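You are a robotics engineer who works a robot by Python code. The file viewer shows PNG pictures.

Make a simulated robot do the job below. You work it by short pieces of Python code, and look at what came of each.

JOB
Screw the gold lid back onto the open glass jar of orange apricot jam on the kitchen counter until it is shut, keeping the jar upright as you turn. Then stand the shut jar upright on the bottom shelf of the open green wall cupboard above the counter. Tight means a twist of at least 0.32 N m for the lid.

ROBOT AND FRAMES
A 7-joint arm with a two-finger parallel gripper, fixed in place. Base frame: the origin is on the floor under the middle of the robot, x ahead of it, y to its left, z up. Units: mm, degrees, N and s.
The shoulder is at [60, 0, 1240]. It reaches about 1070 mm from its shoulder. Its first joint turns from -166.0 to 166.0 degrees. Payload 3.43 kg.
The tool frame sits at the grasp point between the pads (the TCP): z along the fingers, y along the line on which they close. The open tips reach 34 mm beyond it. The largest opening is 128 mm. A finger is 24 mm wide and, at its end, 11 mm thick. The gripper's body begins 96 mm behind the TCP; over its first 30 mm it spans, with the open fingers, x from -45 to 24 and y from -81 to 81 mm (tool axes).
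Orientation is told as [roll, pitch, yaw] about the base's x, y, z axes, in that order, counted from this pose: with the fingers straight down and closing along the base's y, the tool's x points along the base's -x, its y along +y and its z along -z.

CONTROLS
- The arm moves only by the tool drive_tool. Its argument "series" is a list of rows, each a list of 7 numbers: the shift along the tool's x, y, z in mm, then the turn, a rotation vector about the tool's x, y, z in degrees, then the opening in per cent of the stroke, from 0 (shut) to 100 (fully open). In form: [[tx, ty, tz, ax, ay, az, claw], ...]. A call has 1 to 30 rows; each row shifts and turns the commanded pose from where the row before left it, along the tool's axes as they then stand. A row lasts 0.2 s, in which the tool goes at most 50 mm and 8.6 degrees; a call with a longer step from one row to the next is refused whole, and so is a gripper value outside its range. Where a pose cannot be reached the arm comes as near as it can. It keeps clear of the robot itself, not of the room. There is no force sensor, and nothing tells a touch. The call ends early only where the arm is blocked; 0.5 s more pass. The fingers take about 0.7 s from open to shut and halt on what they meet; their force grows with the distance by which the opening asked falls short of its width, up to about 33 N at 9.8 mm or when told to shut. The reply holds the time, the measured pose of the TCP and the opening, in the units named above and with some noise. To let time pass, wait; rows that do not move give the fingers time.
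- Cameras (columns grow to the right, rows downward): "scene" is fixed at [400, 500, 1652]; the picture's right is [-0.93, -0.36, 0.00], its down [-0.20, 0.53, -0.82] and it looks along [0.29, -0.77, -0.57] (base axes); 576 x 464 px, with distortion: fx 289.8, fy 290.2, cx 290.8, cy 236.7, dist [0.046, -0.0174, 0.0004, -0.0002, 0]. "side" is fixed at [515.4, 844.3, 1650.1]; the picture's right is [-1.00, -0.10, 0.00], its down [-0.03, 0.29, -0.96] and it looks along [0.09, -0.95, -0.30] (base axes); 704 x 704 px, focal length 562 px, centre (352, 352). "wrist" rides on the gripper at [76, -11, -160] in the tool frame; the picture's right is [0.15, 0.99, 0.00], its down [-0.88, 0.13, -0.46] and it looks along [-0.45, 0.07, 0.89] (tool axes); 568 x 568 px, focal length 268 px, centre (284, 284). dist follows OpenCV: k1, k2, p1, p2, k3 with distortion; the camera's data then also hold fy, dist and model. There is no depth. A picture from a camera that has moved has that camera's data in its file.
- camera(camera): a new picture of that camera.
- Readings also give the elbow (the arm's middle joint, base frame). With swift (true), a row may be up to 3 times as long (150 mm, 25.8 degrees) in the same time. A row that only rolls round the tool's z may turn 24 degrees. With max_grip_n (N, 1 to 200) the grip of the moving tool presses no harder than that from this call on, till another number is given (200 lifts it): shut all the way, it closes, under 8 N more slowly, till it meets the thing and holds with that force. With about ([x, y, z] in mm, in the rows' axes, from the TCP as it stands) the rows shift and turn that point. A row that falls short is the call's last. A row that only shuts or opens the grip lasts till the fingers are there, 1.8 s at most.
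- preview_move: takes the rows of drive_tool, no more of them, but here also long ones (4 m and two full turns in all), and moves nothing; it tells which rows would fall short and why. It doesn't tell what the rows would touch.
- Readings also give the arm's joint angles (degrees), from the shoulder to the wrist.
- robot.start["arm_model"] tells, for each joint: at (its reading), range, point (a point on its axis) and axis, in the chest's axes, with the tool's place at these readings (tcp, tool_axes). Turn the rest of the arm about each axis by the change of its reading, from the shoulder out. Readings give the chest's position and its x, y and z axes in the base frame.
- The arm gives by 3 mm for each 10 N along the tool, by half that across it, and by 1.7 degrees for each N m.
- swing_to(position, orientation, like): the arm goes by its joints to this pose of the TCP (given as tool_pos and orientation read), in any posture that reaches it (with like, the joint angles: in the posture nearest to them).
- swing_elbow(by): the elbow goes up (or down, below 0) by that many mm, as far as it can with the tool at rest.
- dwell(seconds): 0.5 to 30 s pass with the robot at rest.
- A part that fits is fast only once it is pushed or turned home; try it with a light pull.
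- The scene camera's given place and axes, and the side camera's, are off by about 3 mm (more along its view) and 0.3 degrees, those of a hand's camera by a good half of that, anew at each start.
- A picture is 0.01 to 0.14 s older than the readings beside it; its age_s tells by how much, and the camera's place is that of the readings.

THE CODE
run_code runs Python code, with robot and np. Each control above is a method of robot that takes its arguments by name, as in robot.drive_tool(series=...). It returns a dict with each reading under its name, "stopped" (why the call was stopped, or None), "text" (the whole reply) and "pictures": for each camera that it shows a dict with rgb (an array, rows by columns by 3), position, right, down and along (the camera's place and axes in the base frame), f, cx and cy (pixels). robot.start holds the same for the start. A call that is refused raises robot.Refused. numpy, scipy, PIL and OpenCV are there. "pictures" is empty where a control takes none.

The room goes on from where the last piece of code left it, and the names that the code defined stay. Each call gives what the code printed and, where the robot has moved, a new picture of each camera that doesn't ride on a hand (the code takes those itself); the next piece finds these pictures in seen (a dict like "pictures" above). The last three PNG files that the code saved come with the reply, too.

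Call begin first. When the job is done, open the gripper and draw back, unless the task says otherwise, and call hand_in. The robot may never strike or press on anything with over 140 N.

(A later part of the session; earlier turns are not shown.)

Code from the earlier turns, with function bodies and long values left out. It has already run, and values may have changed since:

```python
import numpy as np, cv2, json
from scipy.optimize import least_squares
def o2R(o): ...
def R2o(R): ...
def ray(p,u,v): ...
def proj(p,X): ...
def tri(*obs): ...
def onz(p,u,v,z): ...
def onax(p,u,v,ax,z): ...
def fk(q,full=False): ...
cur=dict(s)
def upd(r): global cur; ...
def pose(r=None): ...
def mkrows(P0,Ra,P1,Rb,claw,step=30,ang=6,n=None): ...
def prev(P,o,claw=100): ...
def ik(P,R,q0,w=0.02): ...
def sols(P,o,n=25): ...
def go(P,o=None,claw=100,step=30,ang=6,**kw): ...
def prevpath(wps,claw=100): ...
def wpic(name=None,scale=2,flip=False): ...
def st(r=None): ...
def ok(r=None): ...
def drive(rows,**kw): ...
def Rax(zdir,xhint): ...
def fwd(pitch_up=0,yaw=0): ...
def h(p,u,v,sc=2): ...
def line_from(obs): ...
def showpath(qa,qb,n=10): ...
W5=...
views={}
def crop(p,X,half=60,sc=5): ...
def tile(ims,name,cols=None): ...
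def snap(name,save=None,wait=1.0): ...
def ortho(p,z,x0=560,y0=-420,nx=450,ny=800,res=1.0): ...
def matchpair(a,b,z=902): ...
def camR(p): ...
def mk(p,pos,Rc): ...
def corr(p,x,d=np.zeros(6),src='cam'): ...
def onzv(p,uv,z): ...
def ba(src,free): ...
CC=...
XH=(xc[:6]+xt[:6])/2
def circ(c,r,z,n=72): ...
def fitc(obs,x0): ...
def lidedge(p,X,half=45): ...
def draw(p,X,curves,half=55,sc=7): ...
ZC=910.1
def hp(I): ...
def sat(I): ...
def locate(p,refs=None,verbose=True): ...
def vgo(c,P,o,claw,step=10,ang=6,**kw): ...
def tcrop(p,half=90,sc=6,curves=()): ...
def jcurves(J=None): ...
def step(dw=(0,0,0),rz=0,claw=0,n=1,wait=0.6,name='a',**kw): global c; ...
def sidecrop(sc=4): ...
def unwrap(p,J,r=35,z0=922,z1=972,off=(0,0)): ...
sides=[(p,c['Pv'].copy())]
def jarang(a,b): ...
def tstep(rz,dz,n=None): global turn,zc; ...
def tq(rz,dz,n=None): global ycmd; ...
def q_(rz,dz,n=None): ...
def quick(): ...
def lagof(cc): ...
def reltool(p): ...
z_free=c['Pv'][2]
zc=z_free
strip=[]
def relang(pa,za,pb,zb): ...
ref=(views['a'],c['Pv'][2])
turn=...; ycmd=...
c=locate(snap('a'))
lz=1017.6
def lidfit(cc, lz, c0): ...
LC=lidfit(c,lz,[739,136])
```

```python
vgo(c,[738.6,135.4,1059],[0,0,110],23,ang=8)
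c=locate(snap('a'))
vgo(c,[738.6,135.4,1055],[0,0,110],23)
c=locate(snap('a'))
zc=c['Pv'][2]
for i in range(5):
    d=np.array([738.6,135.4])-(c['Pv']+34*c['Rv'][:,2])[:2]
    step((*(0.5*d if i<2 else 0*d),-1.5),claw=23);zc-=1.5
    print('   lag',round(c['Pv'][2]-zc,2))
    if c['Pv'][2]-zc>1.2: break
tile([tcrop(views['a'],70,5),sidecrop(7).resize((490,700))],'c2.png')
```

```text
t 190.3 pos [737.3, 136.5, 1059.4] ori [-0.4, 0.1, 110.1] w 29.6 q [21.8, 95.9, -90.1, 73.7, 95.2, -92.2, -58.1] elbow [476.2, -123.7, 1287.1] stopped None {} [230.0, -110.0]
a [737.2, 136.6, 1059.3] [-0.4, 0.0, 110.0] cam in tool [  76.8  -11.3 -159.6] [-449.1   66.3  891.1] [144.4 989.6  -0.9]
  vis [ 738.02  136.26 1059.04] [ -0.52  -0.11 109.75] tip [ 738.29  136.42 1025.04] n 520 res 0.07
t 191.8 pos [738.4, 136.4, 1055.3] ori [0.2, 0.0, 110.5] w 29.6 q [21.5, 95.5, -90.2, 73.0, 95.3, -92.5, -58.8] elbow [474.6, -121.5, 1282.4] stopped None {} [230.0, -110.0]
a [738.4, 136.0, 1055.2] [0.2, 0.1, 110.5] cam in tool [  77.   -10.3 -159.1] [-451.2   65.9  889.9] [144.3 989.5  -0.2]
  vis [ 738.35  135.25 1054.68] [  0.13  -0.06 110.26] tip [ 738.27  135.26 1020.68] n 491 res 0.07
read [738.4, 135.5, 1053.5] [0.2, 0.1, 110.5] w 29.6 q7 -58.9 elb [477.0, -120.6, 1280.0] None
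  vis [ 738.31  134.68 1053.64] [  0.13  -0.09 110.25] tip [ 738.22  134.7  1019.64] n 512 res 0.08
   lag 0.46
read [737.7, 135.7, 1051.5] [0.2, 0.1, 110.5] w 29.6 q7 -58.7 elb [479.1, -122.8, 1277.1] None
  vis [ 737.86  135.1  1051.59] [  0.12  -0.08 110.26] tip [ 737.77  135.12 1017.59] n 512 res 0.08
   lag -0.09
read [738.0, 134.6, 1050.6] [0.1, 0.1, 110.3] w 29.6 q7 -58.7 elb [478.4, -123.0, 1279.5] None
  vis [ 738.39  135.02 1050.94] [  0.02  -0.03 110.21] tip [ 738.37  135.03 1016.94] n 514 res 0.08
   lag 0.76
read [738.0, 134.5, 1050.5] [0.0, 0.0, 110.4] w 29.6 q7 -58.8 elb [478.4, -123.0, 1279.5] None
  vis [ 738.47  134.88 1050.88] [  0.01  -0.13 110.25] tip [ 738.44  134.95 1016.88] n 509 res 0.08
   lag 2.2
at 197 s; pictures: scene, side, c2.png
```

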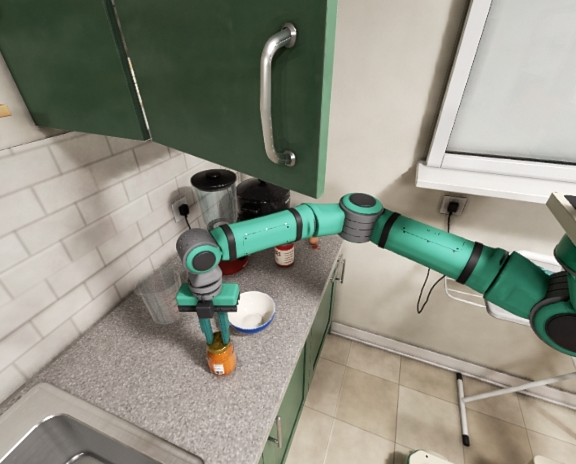

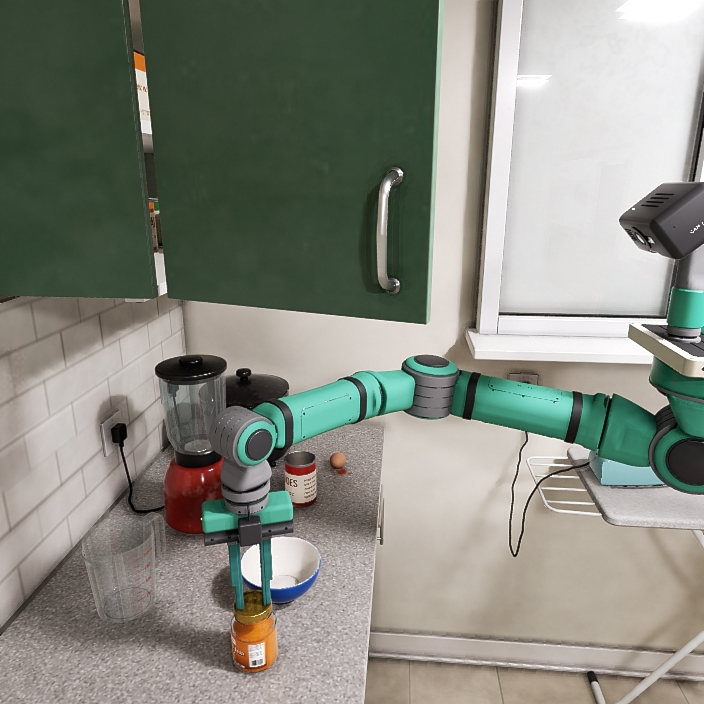

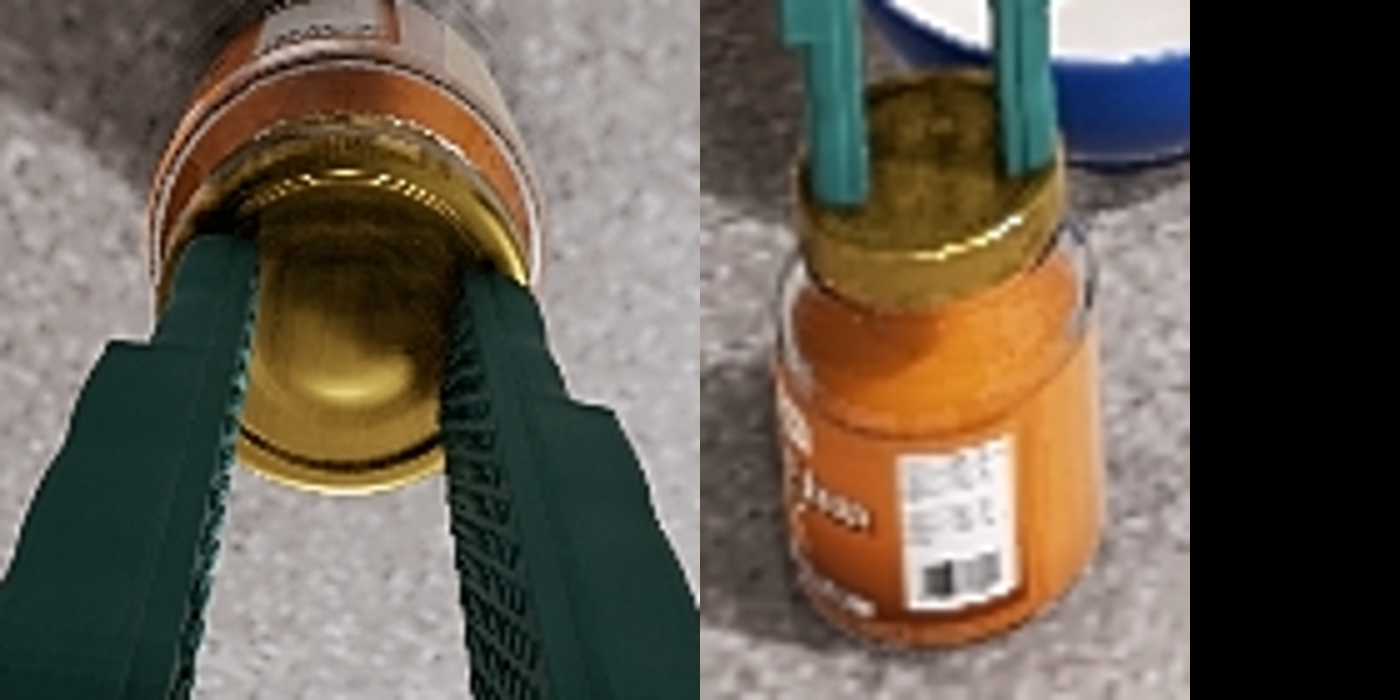

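```python
CL=23
ycmd=R2o(c['Rv'])[2];strip=[]
sides.append((robot.camera(camera='side')['pictures']['side'],c['Pv'].copy()))
def act(rz,dz,n):
    global ycmd,zc,c
    drive([[0,0,dz/n,0,0,rz/n,CL]]*n);ycmd-=rz;zc-=dz;good=ok()
    ps=[quick()];upd(robot.dwell(seconds=0.5));ps.append(quick())
    cs=[locate(p,verbose=False) for p in ps];c=cs[-1];views['a']=ps[-1]
    strip.append(sidecrop());sides.append((robot.camera(camera='side')['pictures']['side'],c['Pv'].copy()))
    with np.printoptions(precision=2): print('rz',rz,'lag',[float(lagof(x)) for x in cs],'P',c['Pv'],R2o(c['Rv']),'F',round((c['Pv'][2]-zc)/0.3,1),'jar',jarang(sides[-2],sides[-1]),'w',cur['gripper_width'],good)
    return good
act(4,0,2);act(4,0,2)
for i in range(4):
    z0=c['Pv'][2]
    if not act(0,5,3) or z0-c['Pv'][2]>1: break
tile([tcrop(views['a'],70,5),sidecrop(7).resize((490,700))],'c2.png')
```

```text
rz 4 lag [0.28, -0.01] P [ 738.31  135.37 1050.85] [ -0.    -0.17 106.24] F 7.2 jar (1.6, 0.96) w 29.5 True
rz 4 lag [0.37, 0.1] P [ 738.45  135.44 1050.85] [ -0.02  -0.24 102.35] F 7.2 jar (1.8, 0.98) w 29.5 True
rz 0 lag [0.1, 0.08] P [ 738.56  135.28 1050.72] [ -0.02  -0.38 102.32] F 23.5 jar (-0.1, 1.0) w 29.5 True
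rz 0 lag [0.05, 0.05] P [ 738.61  135.41 1050.56] [ -0.07  -0.27 102.3 ] F 39.6 jar (-0.1, 1.0) w 29.5 True
rz 0 lag [0.06, 0.07] P [ 738.76  135.33 1050.45] [ -0.08  -0.37 102.32] F 55.9 jar (-0.2, 1.0) w 29.5 True
rz 0 lag [0.04, 0.03] P [ 738.81  135.56 1050.33] [ -0.11  -0.22 102.28] F 72.2 jar (-0.2, 1.0) w 29.5 True
at 204 s; pictures: scene, side, c2.png
```

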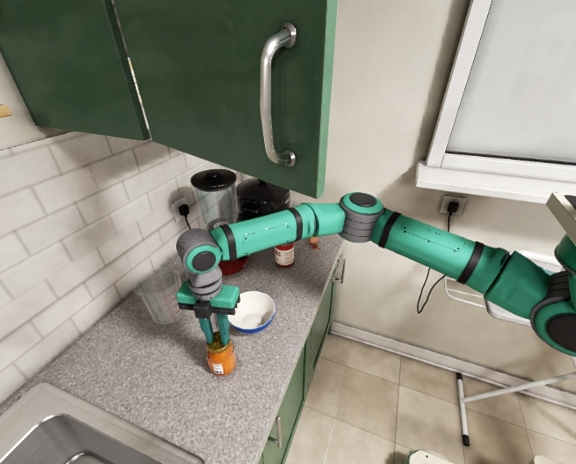

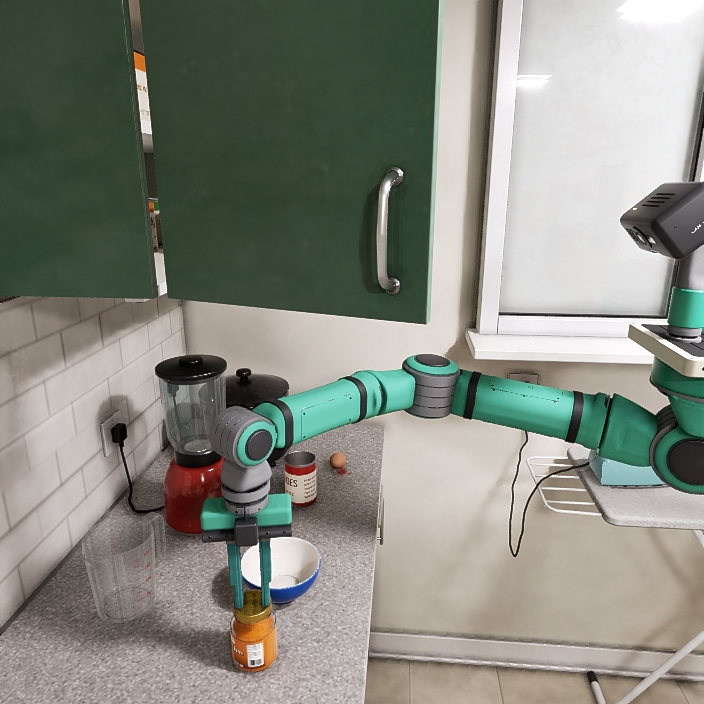

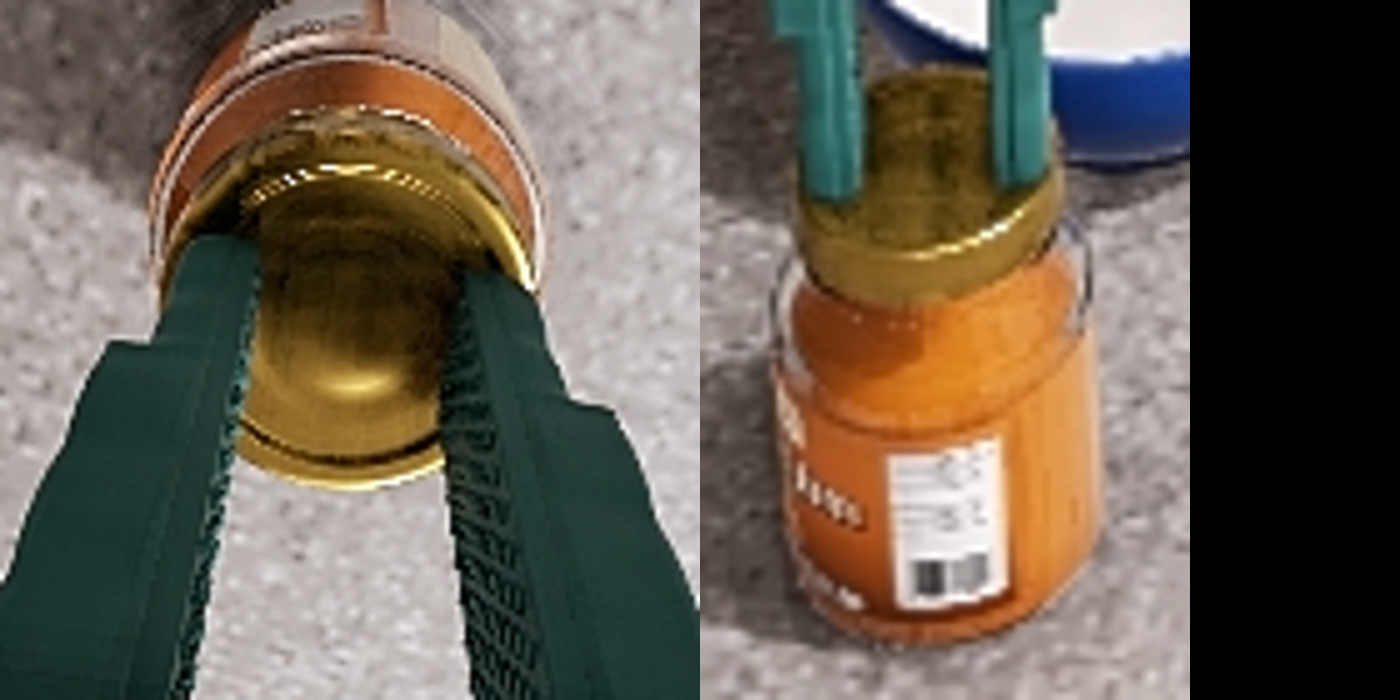

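```python
strip=[]
for i in range(3):
    z0=c['Pv'][2]
    if not act(6,0,3) or z0-c['Pv'][2]>1: break
tile([tcrop(views['a'],70,5),sidecrop(7).resize((490,700))],'c2.png');tile(strip,'s.png')
```

```text
rz 6 lag [0.56, 0.33] P [ 738.69  135.58 1050.34] [-0.24 -0.2  96.58] F 72.2 jar (0.5, 0.99) w 29.5 True
rz 6 lag [1.01, 0.71] P [ 738.83  135.9  1050.34] [-0.1  -0.35 90.96] F 72.2 jar (3.6, 0.97) w 29.5 True
rz 6 lag [1.16, 0.65] P [ 738.69  135.98 1050.3 ] [-0.13 -0.29 84.9 ] F 72.1 jar (5.3, 0.97) w 29.5 True
at 208 s; pictures: scene, side, c2.png, s.png
```

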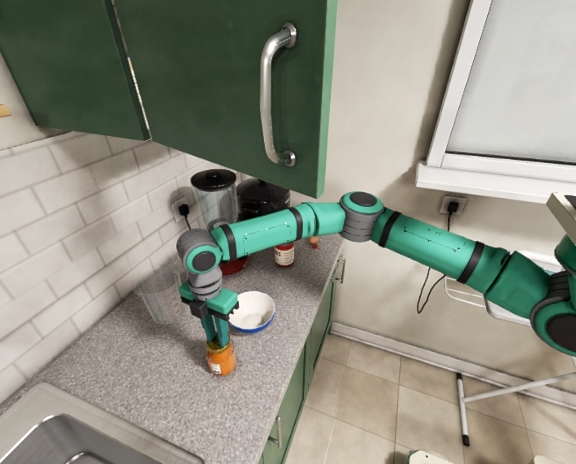

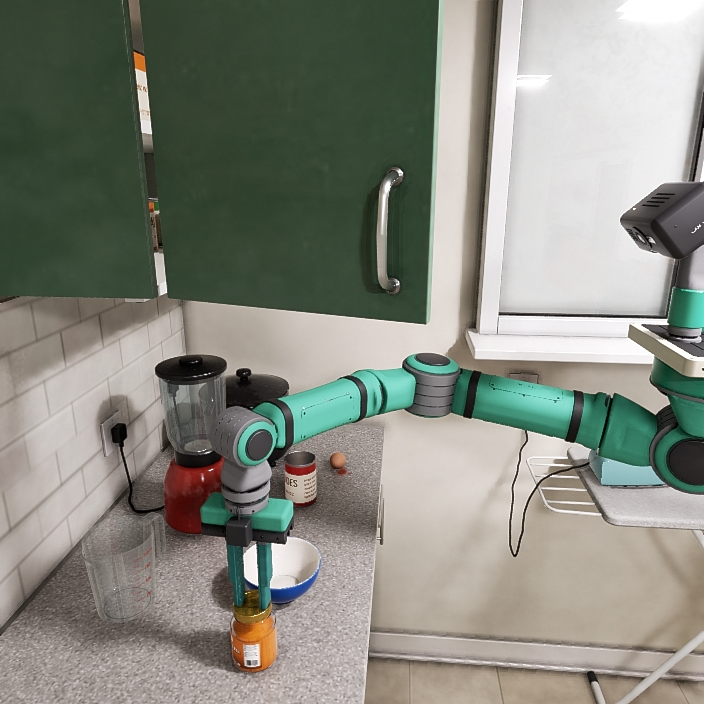

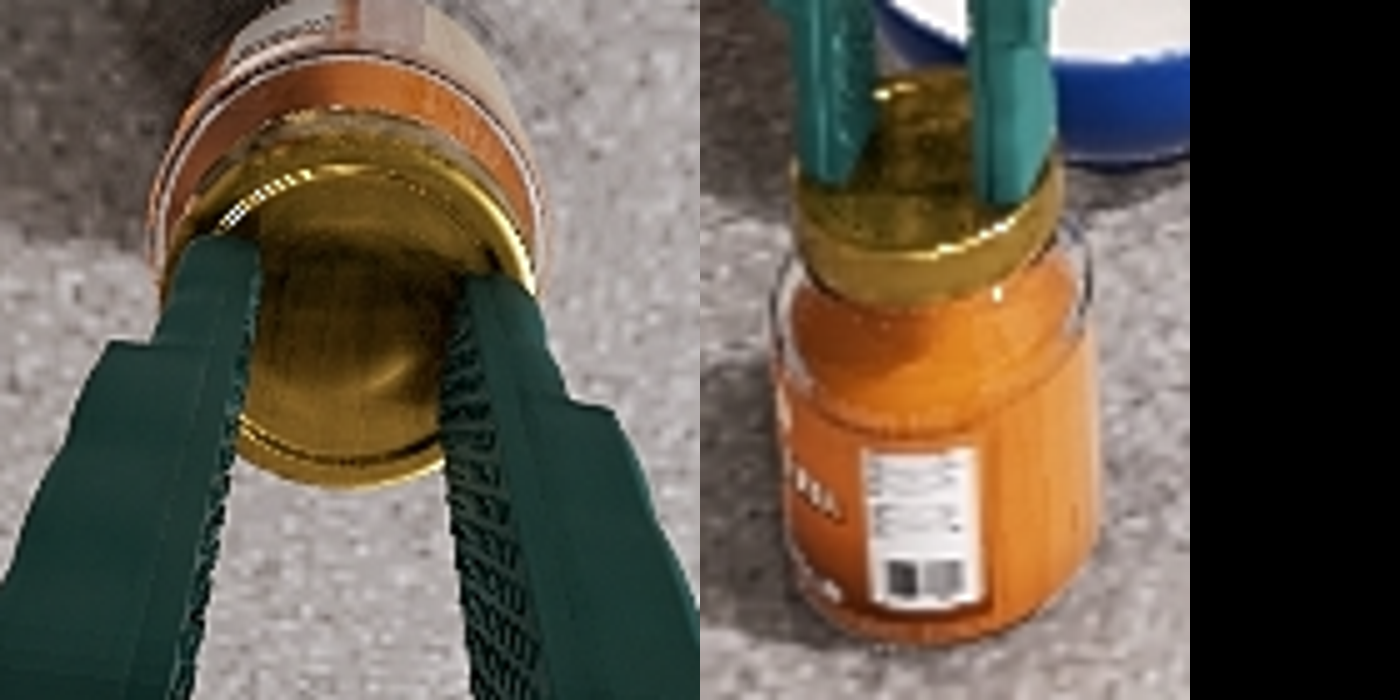

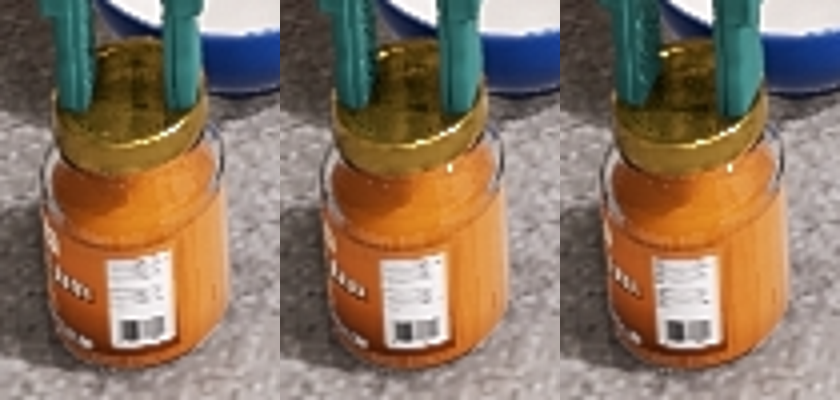

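```python
strip=[]
act(0,2.5,2)
for i in range(4):
    z0=c['Pv'][2]
    if not act(6,0,3) or z0-c['Pv'][2]>1: break
tile([tcrop(views['a'],70,5),sidecrop(7).resize((490,700))],'c2.png');tile(strip,'s.png')
```

```text
rz 0 lag [0.53, 0.41] P [ 738.7   136.1  1050.26] [-0.16 -0.22 84.66] F 80.3 jar (0.1, 1.0) w 29.5 True
rz 6 lag [0.94, 0.71] P [ 739.09  136.08 1050.27] [-0.12 -0.27 78.96] F 80.3 jar (3.8, 0.97) w 29.5 True
rz 6 lag [0.89, 0.63] P [ 739.33  136.08 1050.28] [-0.12 -0.28 72.88] F 80.3 jar (6.3, 0.95) w 29.6 True
rz 6 lag [0.88, 0.55] P [ 739.17  136.41 1050.26] [-0.07 -0.27 66.8 ] F 80.3 jar (5.0, 0.96) w 29.6 True
rz 6 lag [1.01, 0.59] P [ 739.59  136.23 1050.32] [ 0.   -0.39 60.84] F 80.5 jar (5.8, 0.95) w 29.6 True
at 215 s; pictures: scene, side, c2.png, s.png
```

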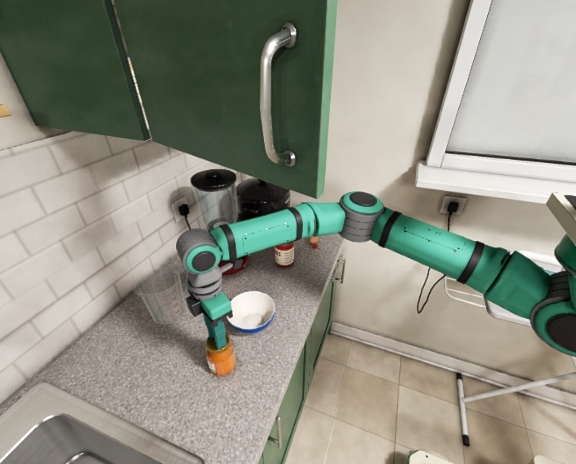

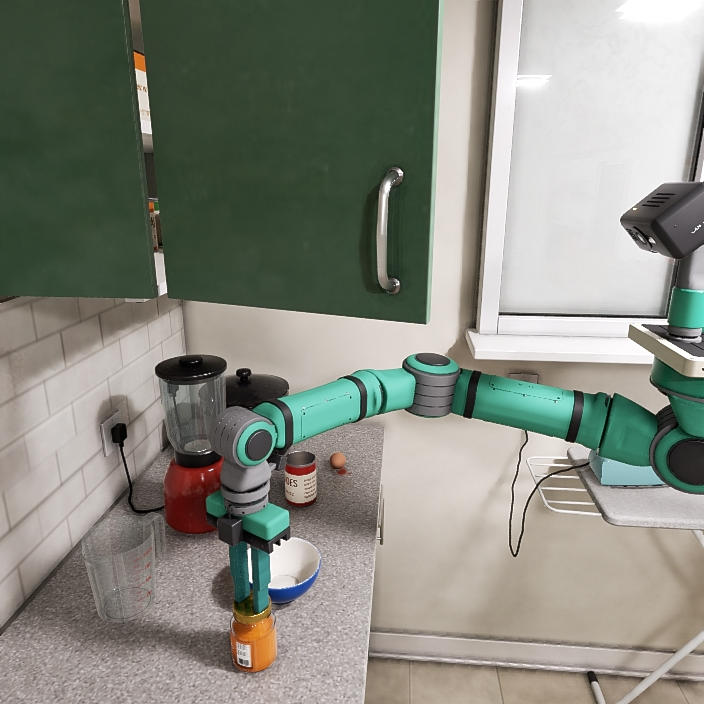

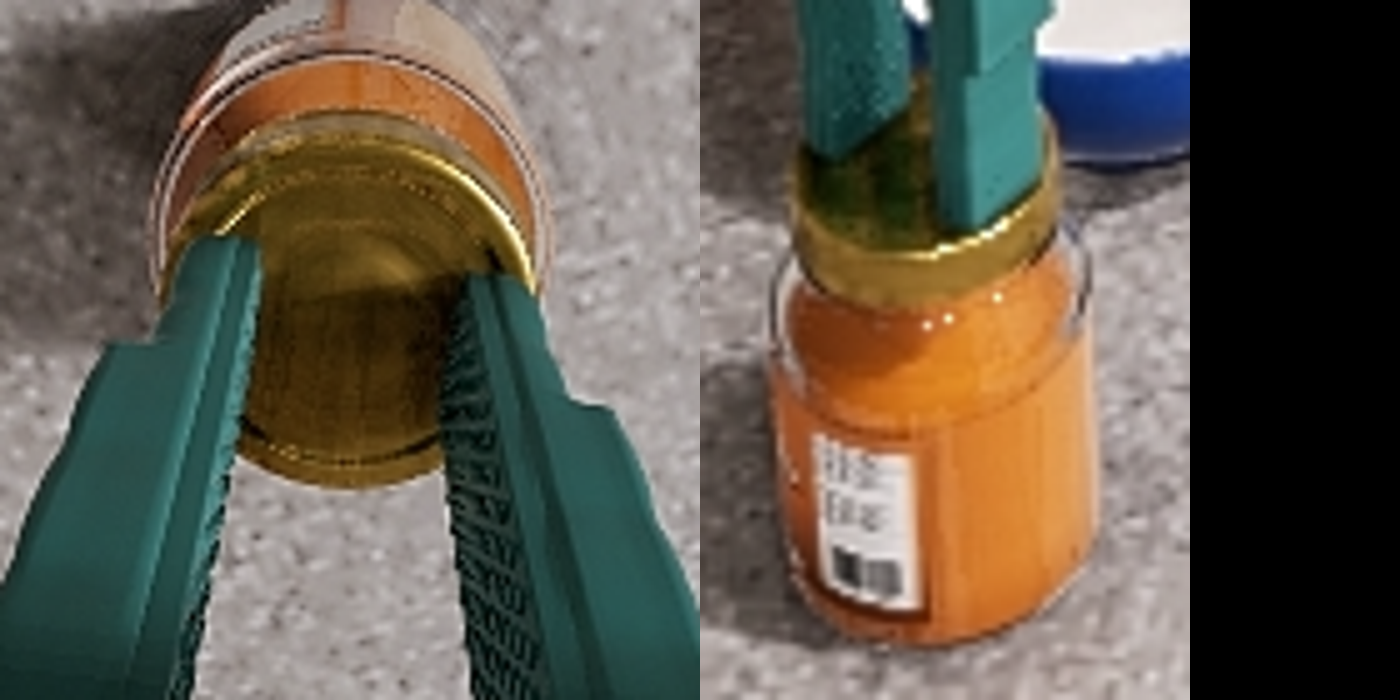

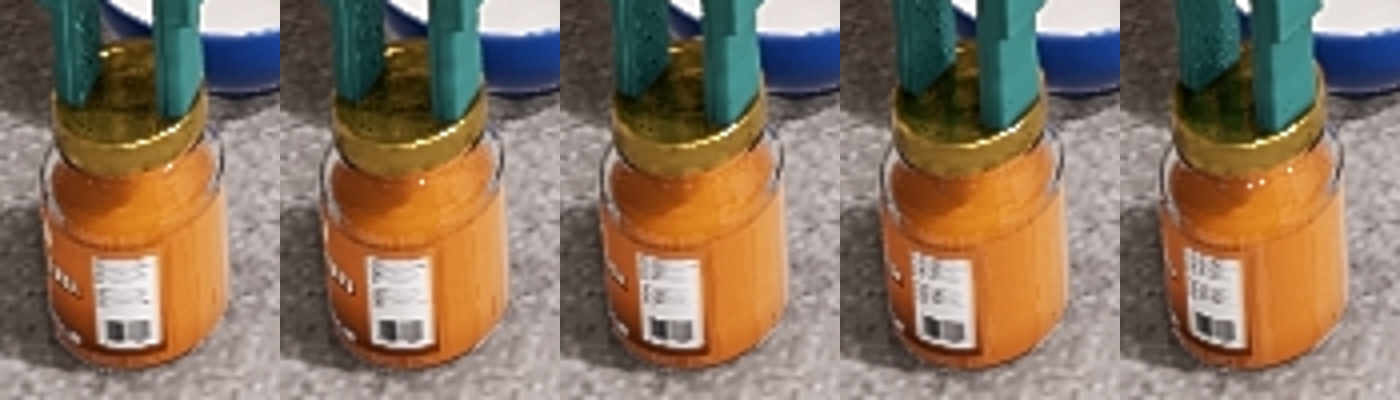

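```python
upd(robot.dwell(seconds=2))
act(0,-12,6);act(0,-12,6);act(0,-12,4)
act(6,0,3);act(6,0,3)
drive([[0,0,-10,0,0,0,100]]*3)
c=locate(snap('a'))
LC=lidfit(c,1017,[739,136]);print(LC)
tile([draw(c,[*LC[0],1017],[(circ(LC[0],29.3,1017),(0,0,255))],70,5),sidecrop(7).resize((490,700))],'c.png')
```

```text
rz 0 lag [-0.0, -0.11] P [ 739.57  136.29 1050.49] [-0.03 -0.27 60.14] F 41.0 jar (0.2, 1.0) w 29.6 True
rz 0 lag [-0.18, -0.19] P [ 738.96  136.09 1050.88] [-0.   -0.2  60.05] F 2.3 jar (0.6, 0.97) w 29.6 True
rz 0 lag [-0.2, -0.2] P [ 738.55  135.33 1062.04] [ 0.14  0.03 60.05] F -0.5 jar (1.3, 0.89) w 29.5 True
rz 6 lag [-0.1, -0.05] P [ 738.36  135.43 1061.77] [ 0.25  0.17 54.2 ] F -1.4 jar (0.3, 1.0) w 29.5 True
rz 6 lag [-0.12, -0.14] P [ 738.18  135.75 1062.17] [ 0.16  0.21 48.11] F -0.0 jar (0.3, 0.99) w 29.5 True
a [738.0, 136.1, 1091.5] [0.3, 0.4, 48.3] cam in tool [  75.4  -11.5 -159. ] [-450.8   65.7  890.2] [145.6 989.3   0.7]
  vis [ 738.17  135.77 1092.03] [ 0.3   0.35 48.1 ] tip [ 737.9   135.73 1058.03] n 639 res 0.05
(array([739.7, 135.9]), 27, np.float64(0.3783743576072766))
at 228 s; pictures: scene, side, c.png
```

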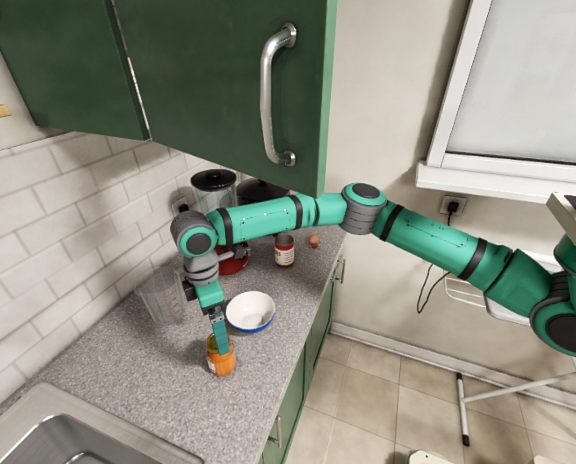

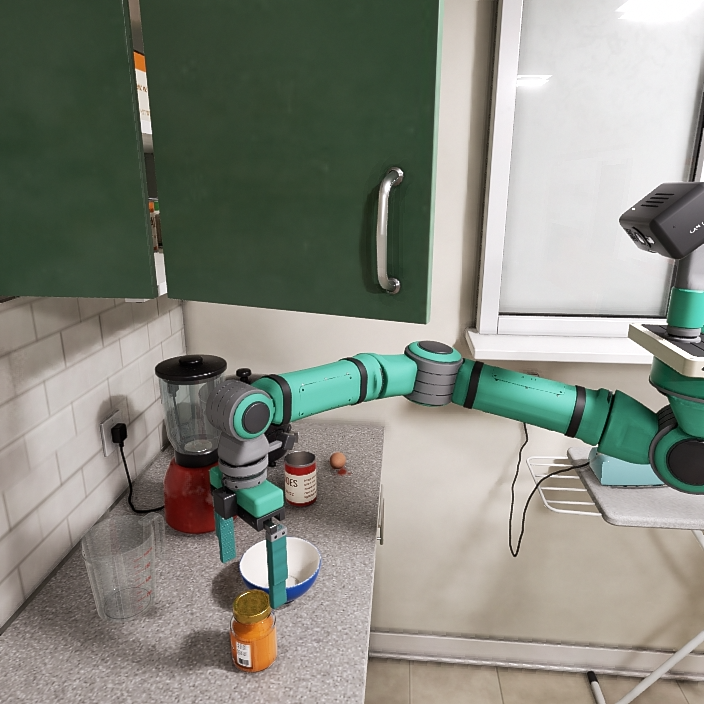

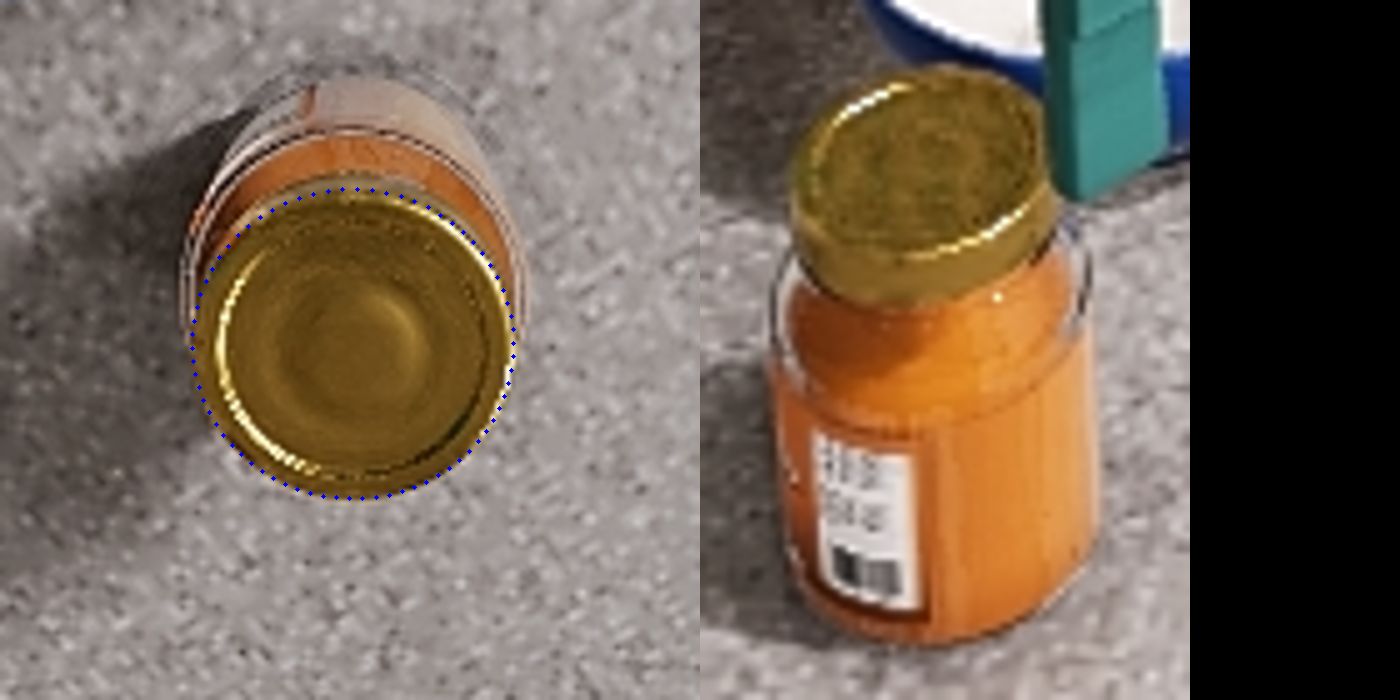

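```python
JC=np.array([739.6,135.9])
# bowl rim from J1 and L0-like views
obs=[(CC['J1'],(np.array([(446,20),(447,100),(466,190),(510,255),(570,292),(640,302),(720,282),(790,215),(835,120),(850,30)])+.5)/2-.5),
     (corr(W5,XH),(np.array([(800,497),(860,480),(920,481),(975,502),(1008,550),(1008,605),(975,660),(724,620),(735,670),(770,707)])+.5)/2-.5)]
print('bowl',fitc(obs,[731,-19,970,80]))
print('counter edge',onz(*h(CC['J1'],1018,10),ZC),onz(*h(CC['J1'],760,700),ZC))
Rg=fwd(-15,0)
q=np.array(cur['joint angles'])
for P,R in [([738,135,1100],o2R([0,0,115])),([738,135,1100],o2R([0,0,180])),([690,136,1100],fwd(-67)),([640,136,1090],fwd(-45)),([640,136,990],Rg),([740,136,962],Rg),([740,136,1100],Rg),([750,-100,1220],Rg),([750,-130,1590],Rg),([960,-130,1590],Rg),([960,-130,1550],Rg)]:
    q,e=ik(np.array(P,float),R,q);pts=fk(q,True)[2];print(P,q,round(e,1),'elbow',pts[3],'wrist',pts[5])
```

```text
bowl (array([728.5, -15.4, 972.2,  76. ]), np.float64(1.6163118726399666))
counter edge [562.5 -83.  910.1] [555.4 319.7 910.1]
[738, 135, 1100] [ 24.3  98.5 -86.2  74.4  97.2 -95.9 -63.9] 0.0 elbow [ 466.  -137.6 1306.4] wrist [ 737.9  135.  1351. ]
[738, 135, 1100] [  24.2   97.3  -84.5   74.4   95.6  -97.2 -128.8] 0.0 elbow [ 467.3 -137.5 1298.8] wrist [ 737.9  135.  1351. ]
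[690, 136, 1100] [  35.5   96.   -82.7  106.1   76.   -87.9 -108.9] 0.0 elbow [ 433.5 -215.4 1289.9] wrist [ 591.9  135.9 1331. ]
[640, 136, 1090] [ 40.4  92.4 -87.1 129.   48.7 -89.8 -91.2] 0.0 elbow [ 415.3 -248.7 1259.9] wrist [ 462.5  135.9 1267.4]
[640, 136, 990] [  38.7   81.7 -116.2  132.    -7.7  -94.4  -75.1] 0.0 elbow [ 414.8 -237.  1159.1] wrist [ 397.6  135.9 1054.9]
[740, 136, 962] [  36.3   81.5 -114.7  115.6   -6.4  -80.3  -73.8] 0.0 elbow [ 424.7 -221.2 1158.6] wrist [ 497.5  135.9 1026.9]
[740, 136, 1100] [  38.2   92.2 -102.7  122.6    8.8  -82.2  -79.7] 0.0 elbow [ 424.6 -235.6 1247.7] wrist [ 497.5  135.9 1164.9]
[750, -100, 1220] [ 69.4 104.4 -92.9 123.2  21.8 -51.6 -88.8] 0.0 elbow [ 245.6 -379.2 1345.5] wrist [ 507.5 -100.1 1284.9]
[750, -130, 1590] [  67.4  118.5  -58.4   92.6   74.1  -57.7 -135. ] 0.0 elbow [ 234.1 -328.9 1465.4] wrist [ 507.5 -130.  1654.9]
[960, -130, 1590] [  34.1  115.6  -67.8   44.1   73.   -50.8 -162.1] 0.0 elbow [ 398.4 -182.8 1441.3] wrist [ 717.5 -130.  1654.9]
[960, -130, 1550] [  38.1  112.5  -68.9   52.9   69.5  -49.2 -155.5] 0.0 elbow [ 393.2 -212.7 1419.5] wrist [ 717.5 -130.  1614.9]
at 228 s; pictures: none, as the robot has not moved
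```

```python
go([738,135,1105],[0,0,115],ang=8)
go([738,135,1105],[0,0,180],ang=8)
if ok(): go([640,136,1100],fwd(-45),ang=6)
if ok(): go([630,136,991],Rg,claw=80,ang=6,step=20)
p=snap('a','w1.png')
```

```text
t 229.8 pos [737.5, 134.8, 1104.7] ori [-0.3, -0.1, 114.9] w 127.8 q [21.3, 97.9, -86.5, 71.8, 96.1, -96.4, -63.9] elbow [473.4, -119.0, 1298.9] stopped None {} [240.0, -100.0]
t 232.1 pos [740.2, 135.7, 1105.8] ori [-0.1, 0.2, 179.9] w 127.8 q [20.9, 96.7, -84.7, 71.3, 94.4, -98.0, -129.0] elbow [475.5, -119.9, 1293.7] stopped None {} [300.0, -40.0]
t 234.2 pos [639.0, 134.3, 1098.4] ori [0.5, 45.0, -179.4] w 127.8 q [37.3, 99.1, -91.3, 127.0, 51.8, -85.6, -87.1] elbow [428.0, -228.4, 1306.2] stopped None {} [290.0, -80.0]
t 235.7 pos [630.9, 136.6, 992.5] ori [0.8, 75.0, -179.6] w 102.2 q [33.1, 85.8, -119.4, 131.2, -4.3, -97.5, -69.3] elbow [440.3, -208.6, 1190.2] stopped None {} [330.0, -140.0]
a [631.1, 137.1, 992.3] [1.0, 74.9, -179.4] cam in tool [  75.3  -10.4 -159.7] [-452.2   65.6  889.4] [145.7 989.3   1.1]
at 237 s; pictures: scene, side, w1.png
```

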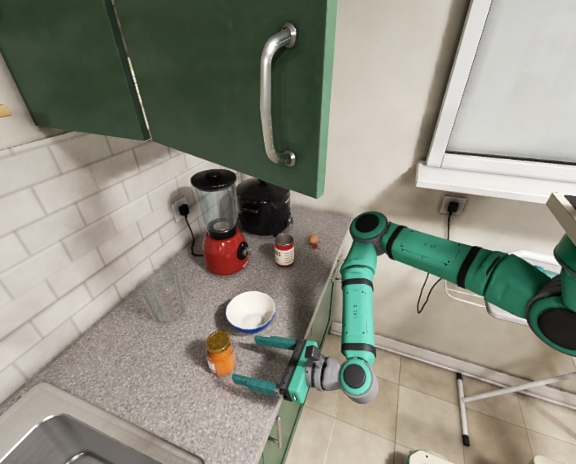

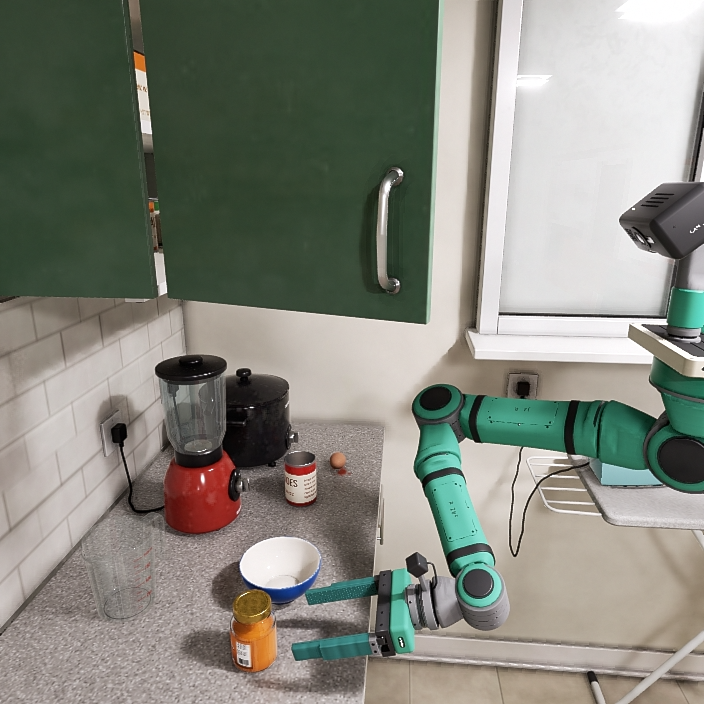

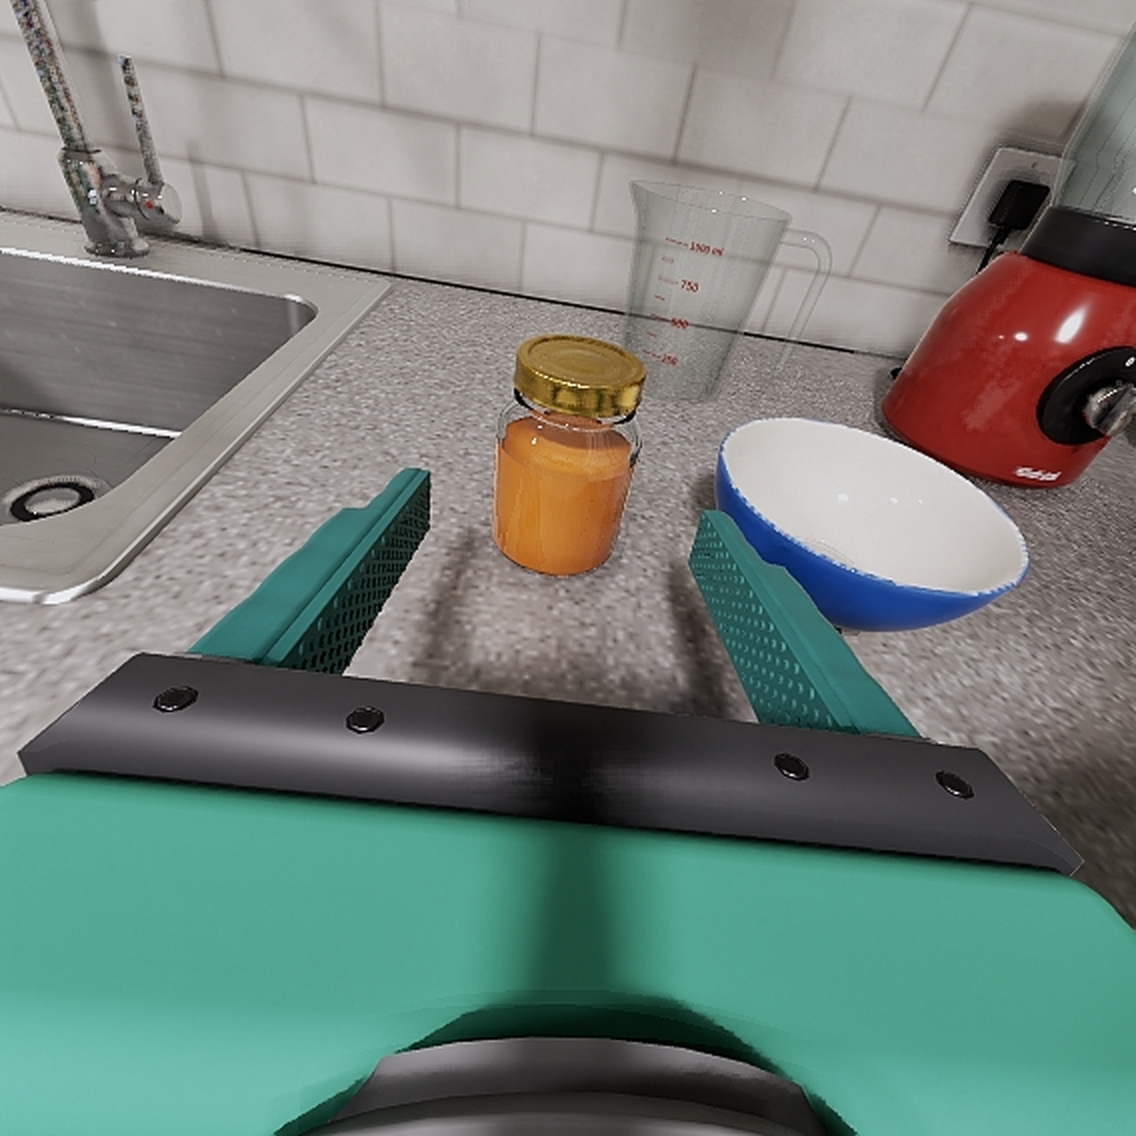

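```python
drive([[0,0,0,0,0,0,68]])
go([670,136,980],Rg,claw=68,step=12)
p=snap('a')
try: c=locate(p)
except Exception as ex: print('no vis',ex);c=corr(p,XH)
tile([draw(c,[*JC,965],[(circ(JC,29.5,1017),(0,0,255)),(circ(JC,35,975),(255,0,0)),(circ(JC,35,915),(255,0,0)),(circ([728.5,-15.4],77,972),(0,255,0))],130,4)],'c.png')
```

```text
t 238.7 pos [669.8, 136.3, 979.1] ori [0.6, 74.8, -179.2] w 86.8 q [33.0, 85.7, -119.3, 125.0, -4.4, -91.0, -69.0] elbow [437.2, -205.7, 1190.6] stopped None {} [330.0, -140.0]
a [670.1, 136.0, 979.5] [0.6, 74.9, -179.2] cam in tool [  77.1  -10.4 -159.4] [-450.2   67.7  890.3] [146.4 989.2  -1.2]
  vis [670.37 135.98 980.43] [ -0.47  74.97 179.73] tip [703.21 136.11 971.62] n 198 res 0.04
at 240 s; pictures: scene, side, c.png
```

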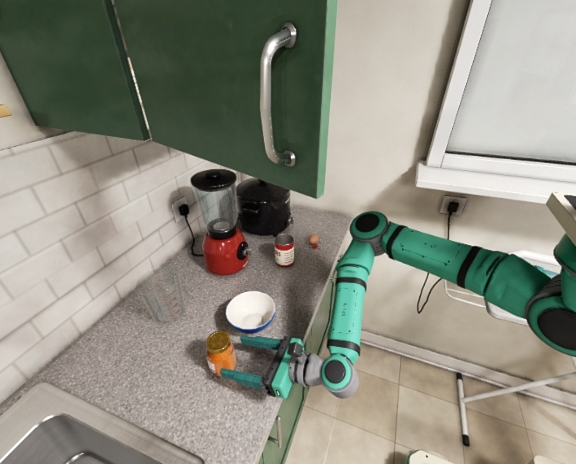

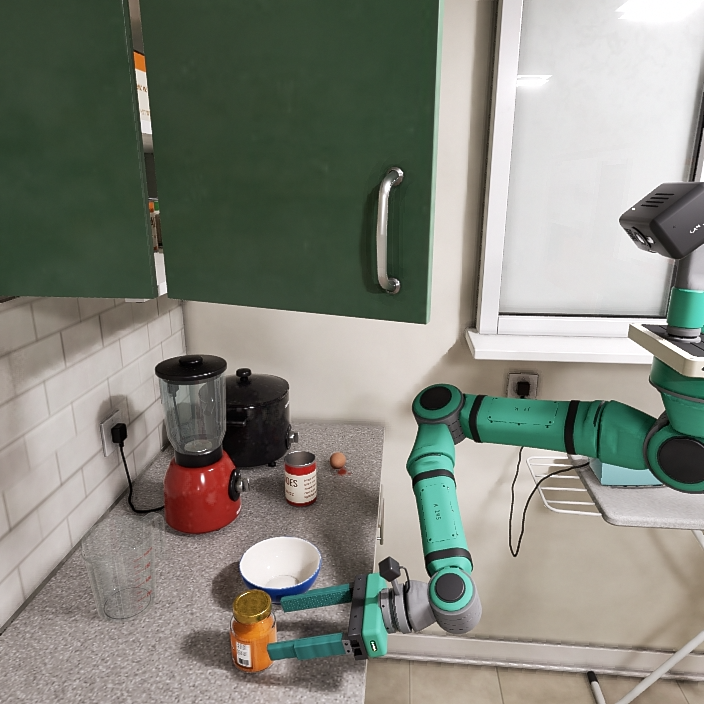

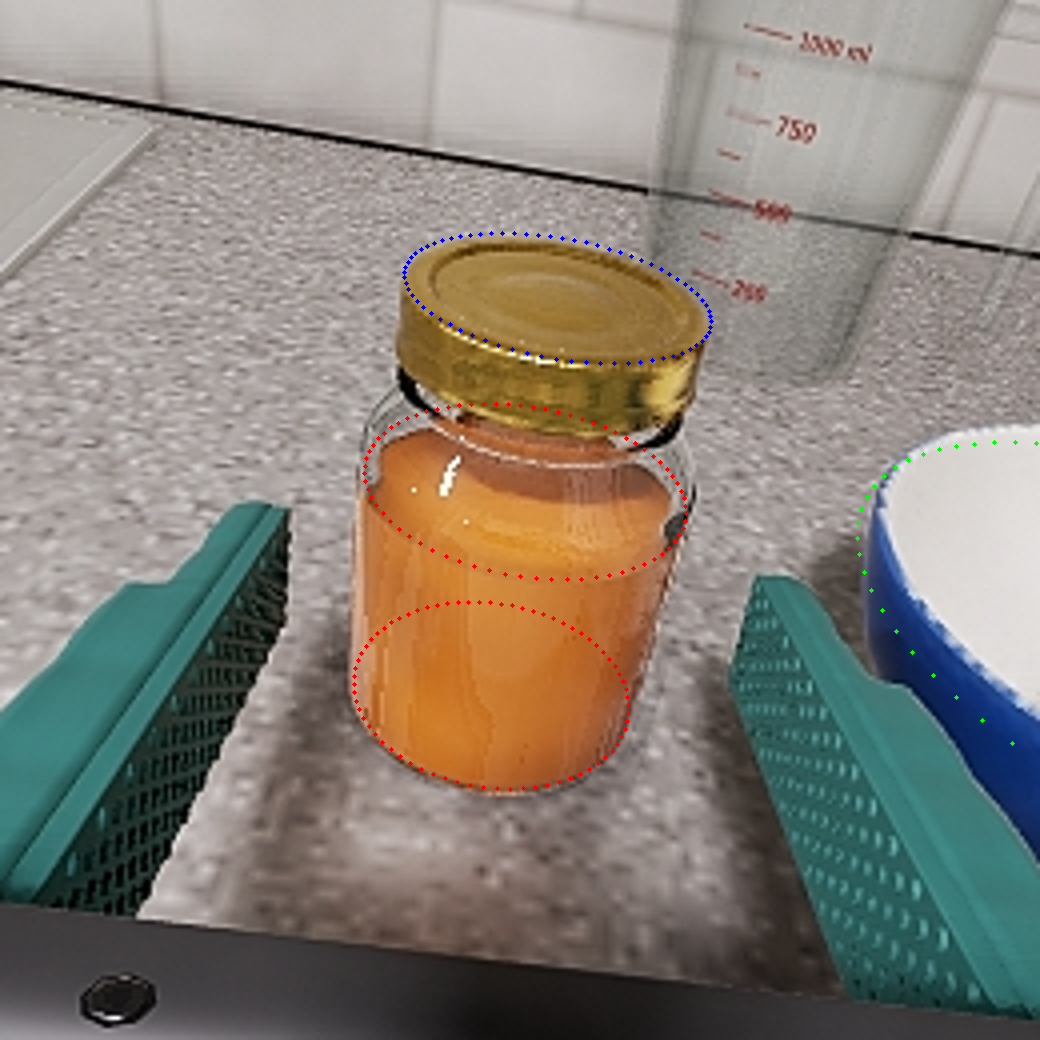

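```python
vgo(c,[737,136,960],Rg,68,step=8)
p=snap('a');c=locate(p)
v0=draw(c,[*JC,965],[(circ(JC,29.5,1017),(0,0,255))],130,3)
if abs(c['Pv'][1]-136)<2.5:
    drive([[0,0,0,0,0,0,62],[0,0,0,0,0,0,59],[0,0,0,0,0,0,57],[0,0,0,0,0,0,0]]);st()
    p=snap('jg');c=locate(p)
tile([v0,draw(c,[*JC,965],[(circ(JC,29.5,1017),(0,0,255))],130,3)],'c.png')
```

```text
t 241.9 pos [735.9, 135.9, 959.8] ori [0.6, 74.9, -179.2] w 86.8 q [31.4, 85.4, -119.1, 113.9, -4.0, -81.6, -68.0] elbow [447.1, -193.6, 1185.7] stopped None {} [330.0, -140.0]
a [735.8, 135.9, 959.9] [0.6, 74.9, -179.2] cam in tool [  74.6   -9.7 -160.2] [-449.4   69.   890.5] [147.1 989.1  -2.5]
  vis [735.65 135.82 960.28] [ -0.53  74.97 179.67] tip [768.48 135.95 951.46] n 138 res 0.04
t 244.4 pos [735.3, 134.7, 959.8] ori [0.4, 75.1, -179.6] w 71.1 q [31.4, 85.3, -119.2, 113.9, -4.3, -81.6, -67.9] elbow [446.6, -196.3, 1186.6] stopped None {} [330.0, -140.0]
jg [735.3, 134.9, 959.7] [0.4, 75.1, -179.5] cam in tool [  75.4  -10.6 -159. ] [-450.1   65.7  890.5] [147.  989.1   1.3]
  vis [735.84 135.87 959.39] [ -0.88  75.09 179.4 ] tip [768.69 136.05 950.64] n 136 res 0.04
at 245 s; pictures: scene, side, c.png
```

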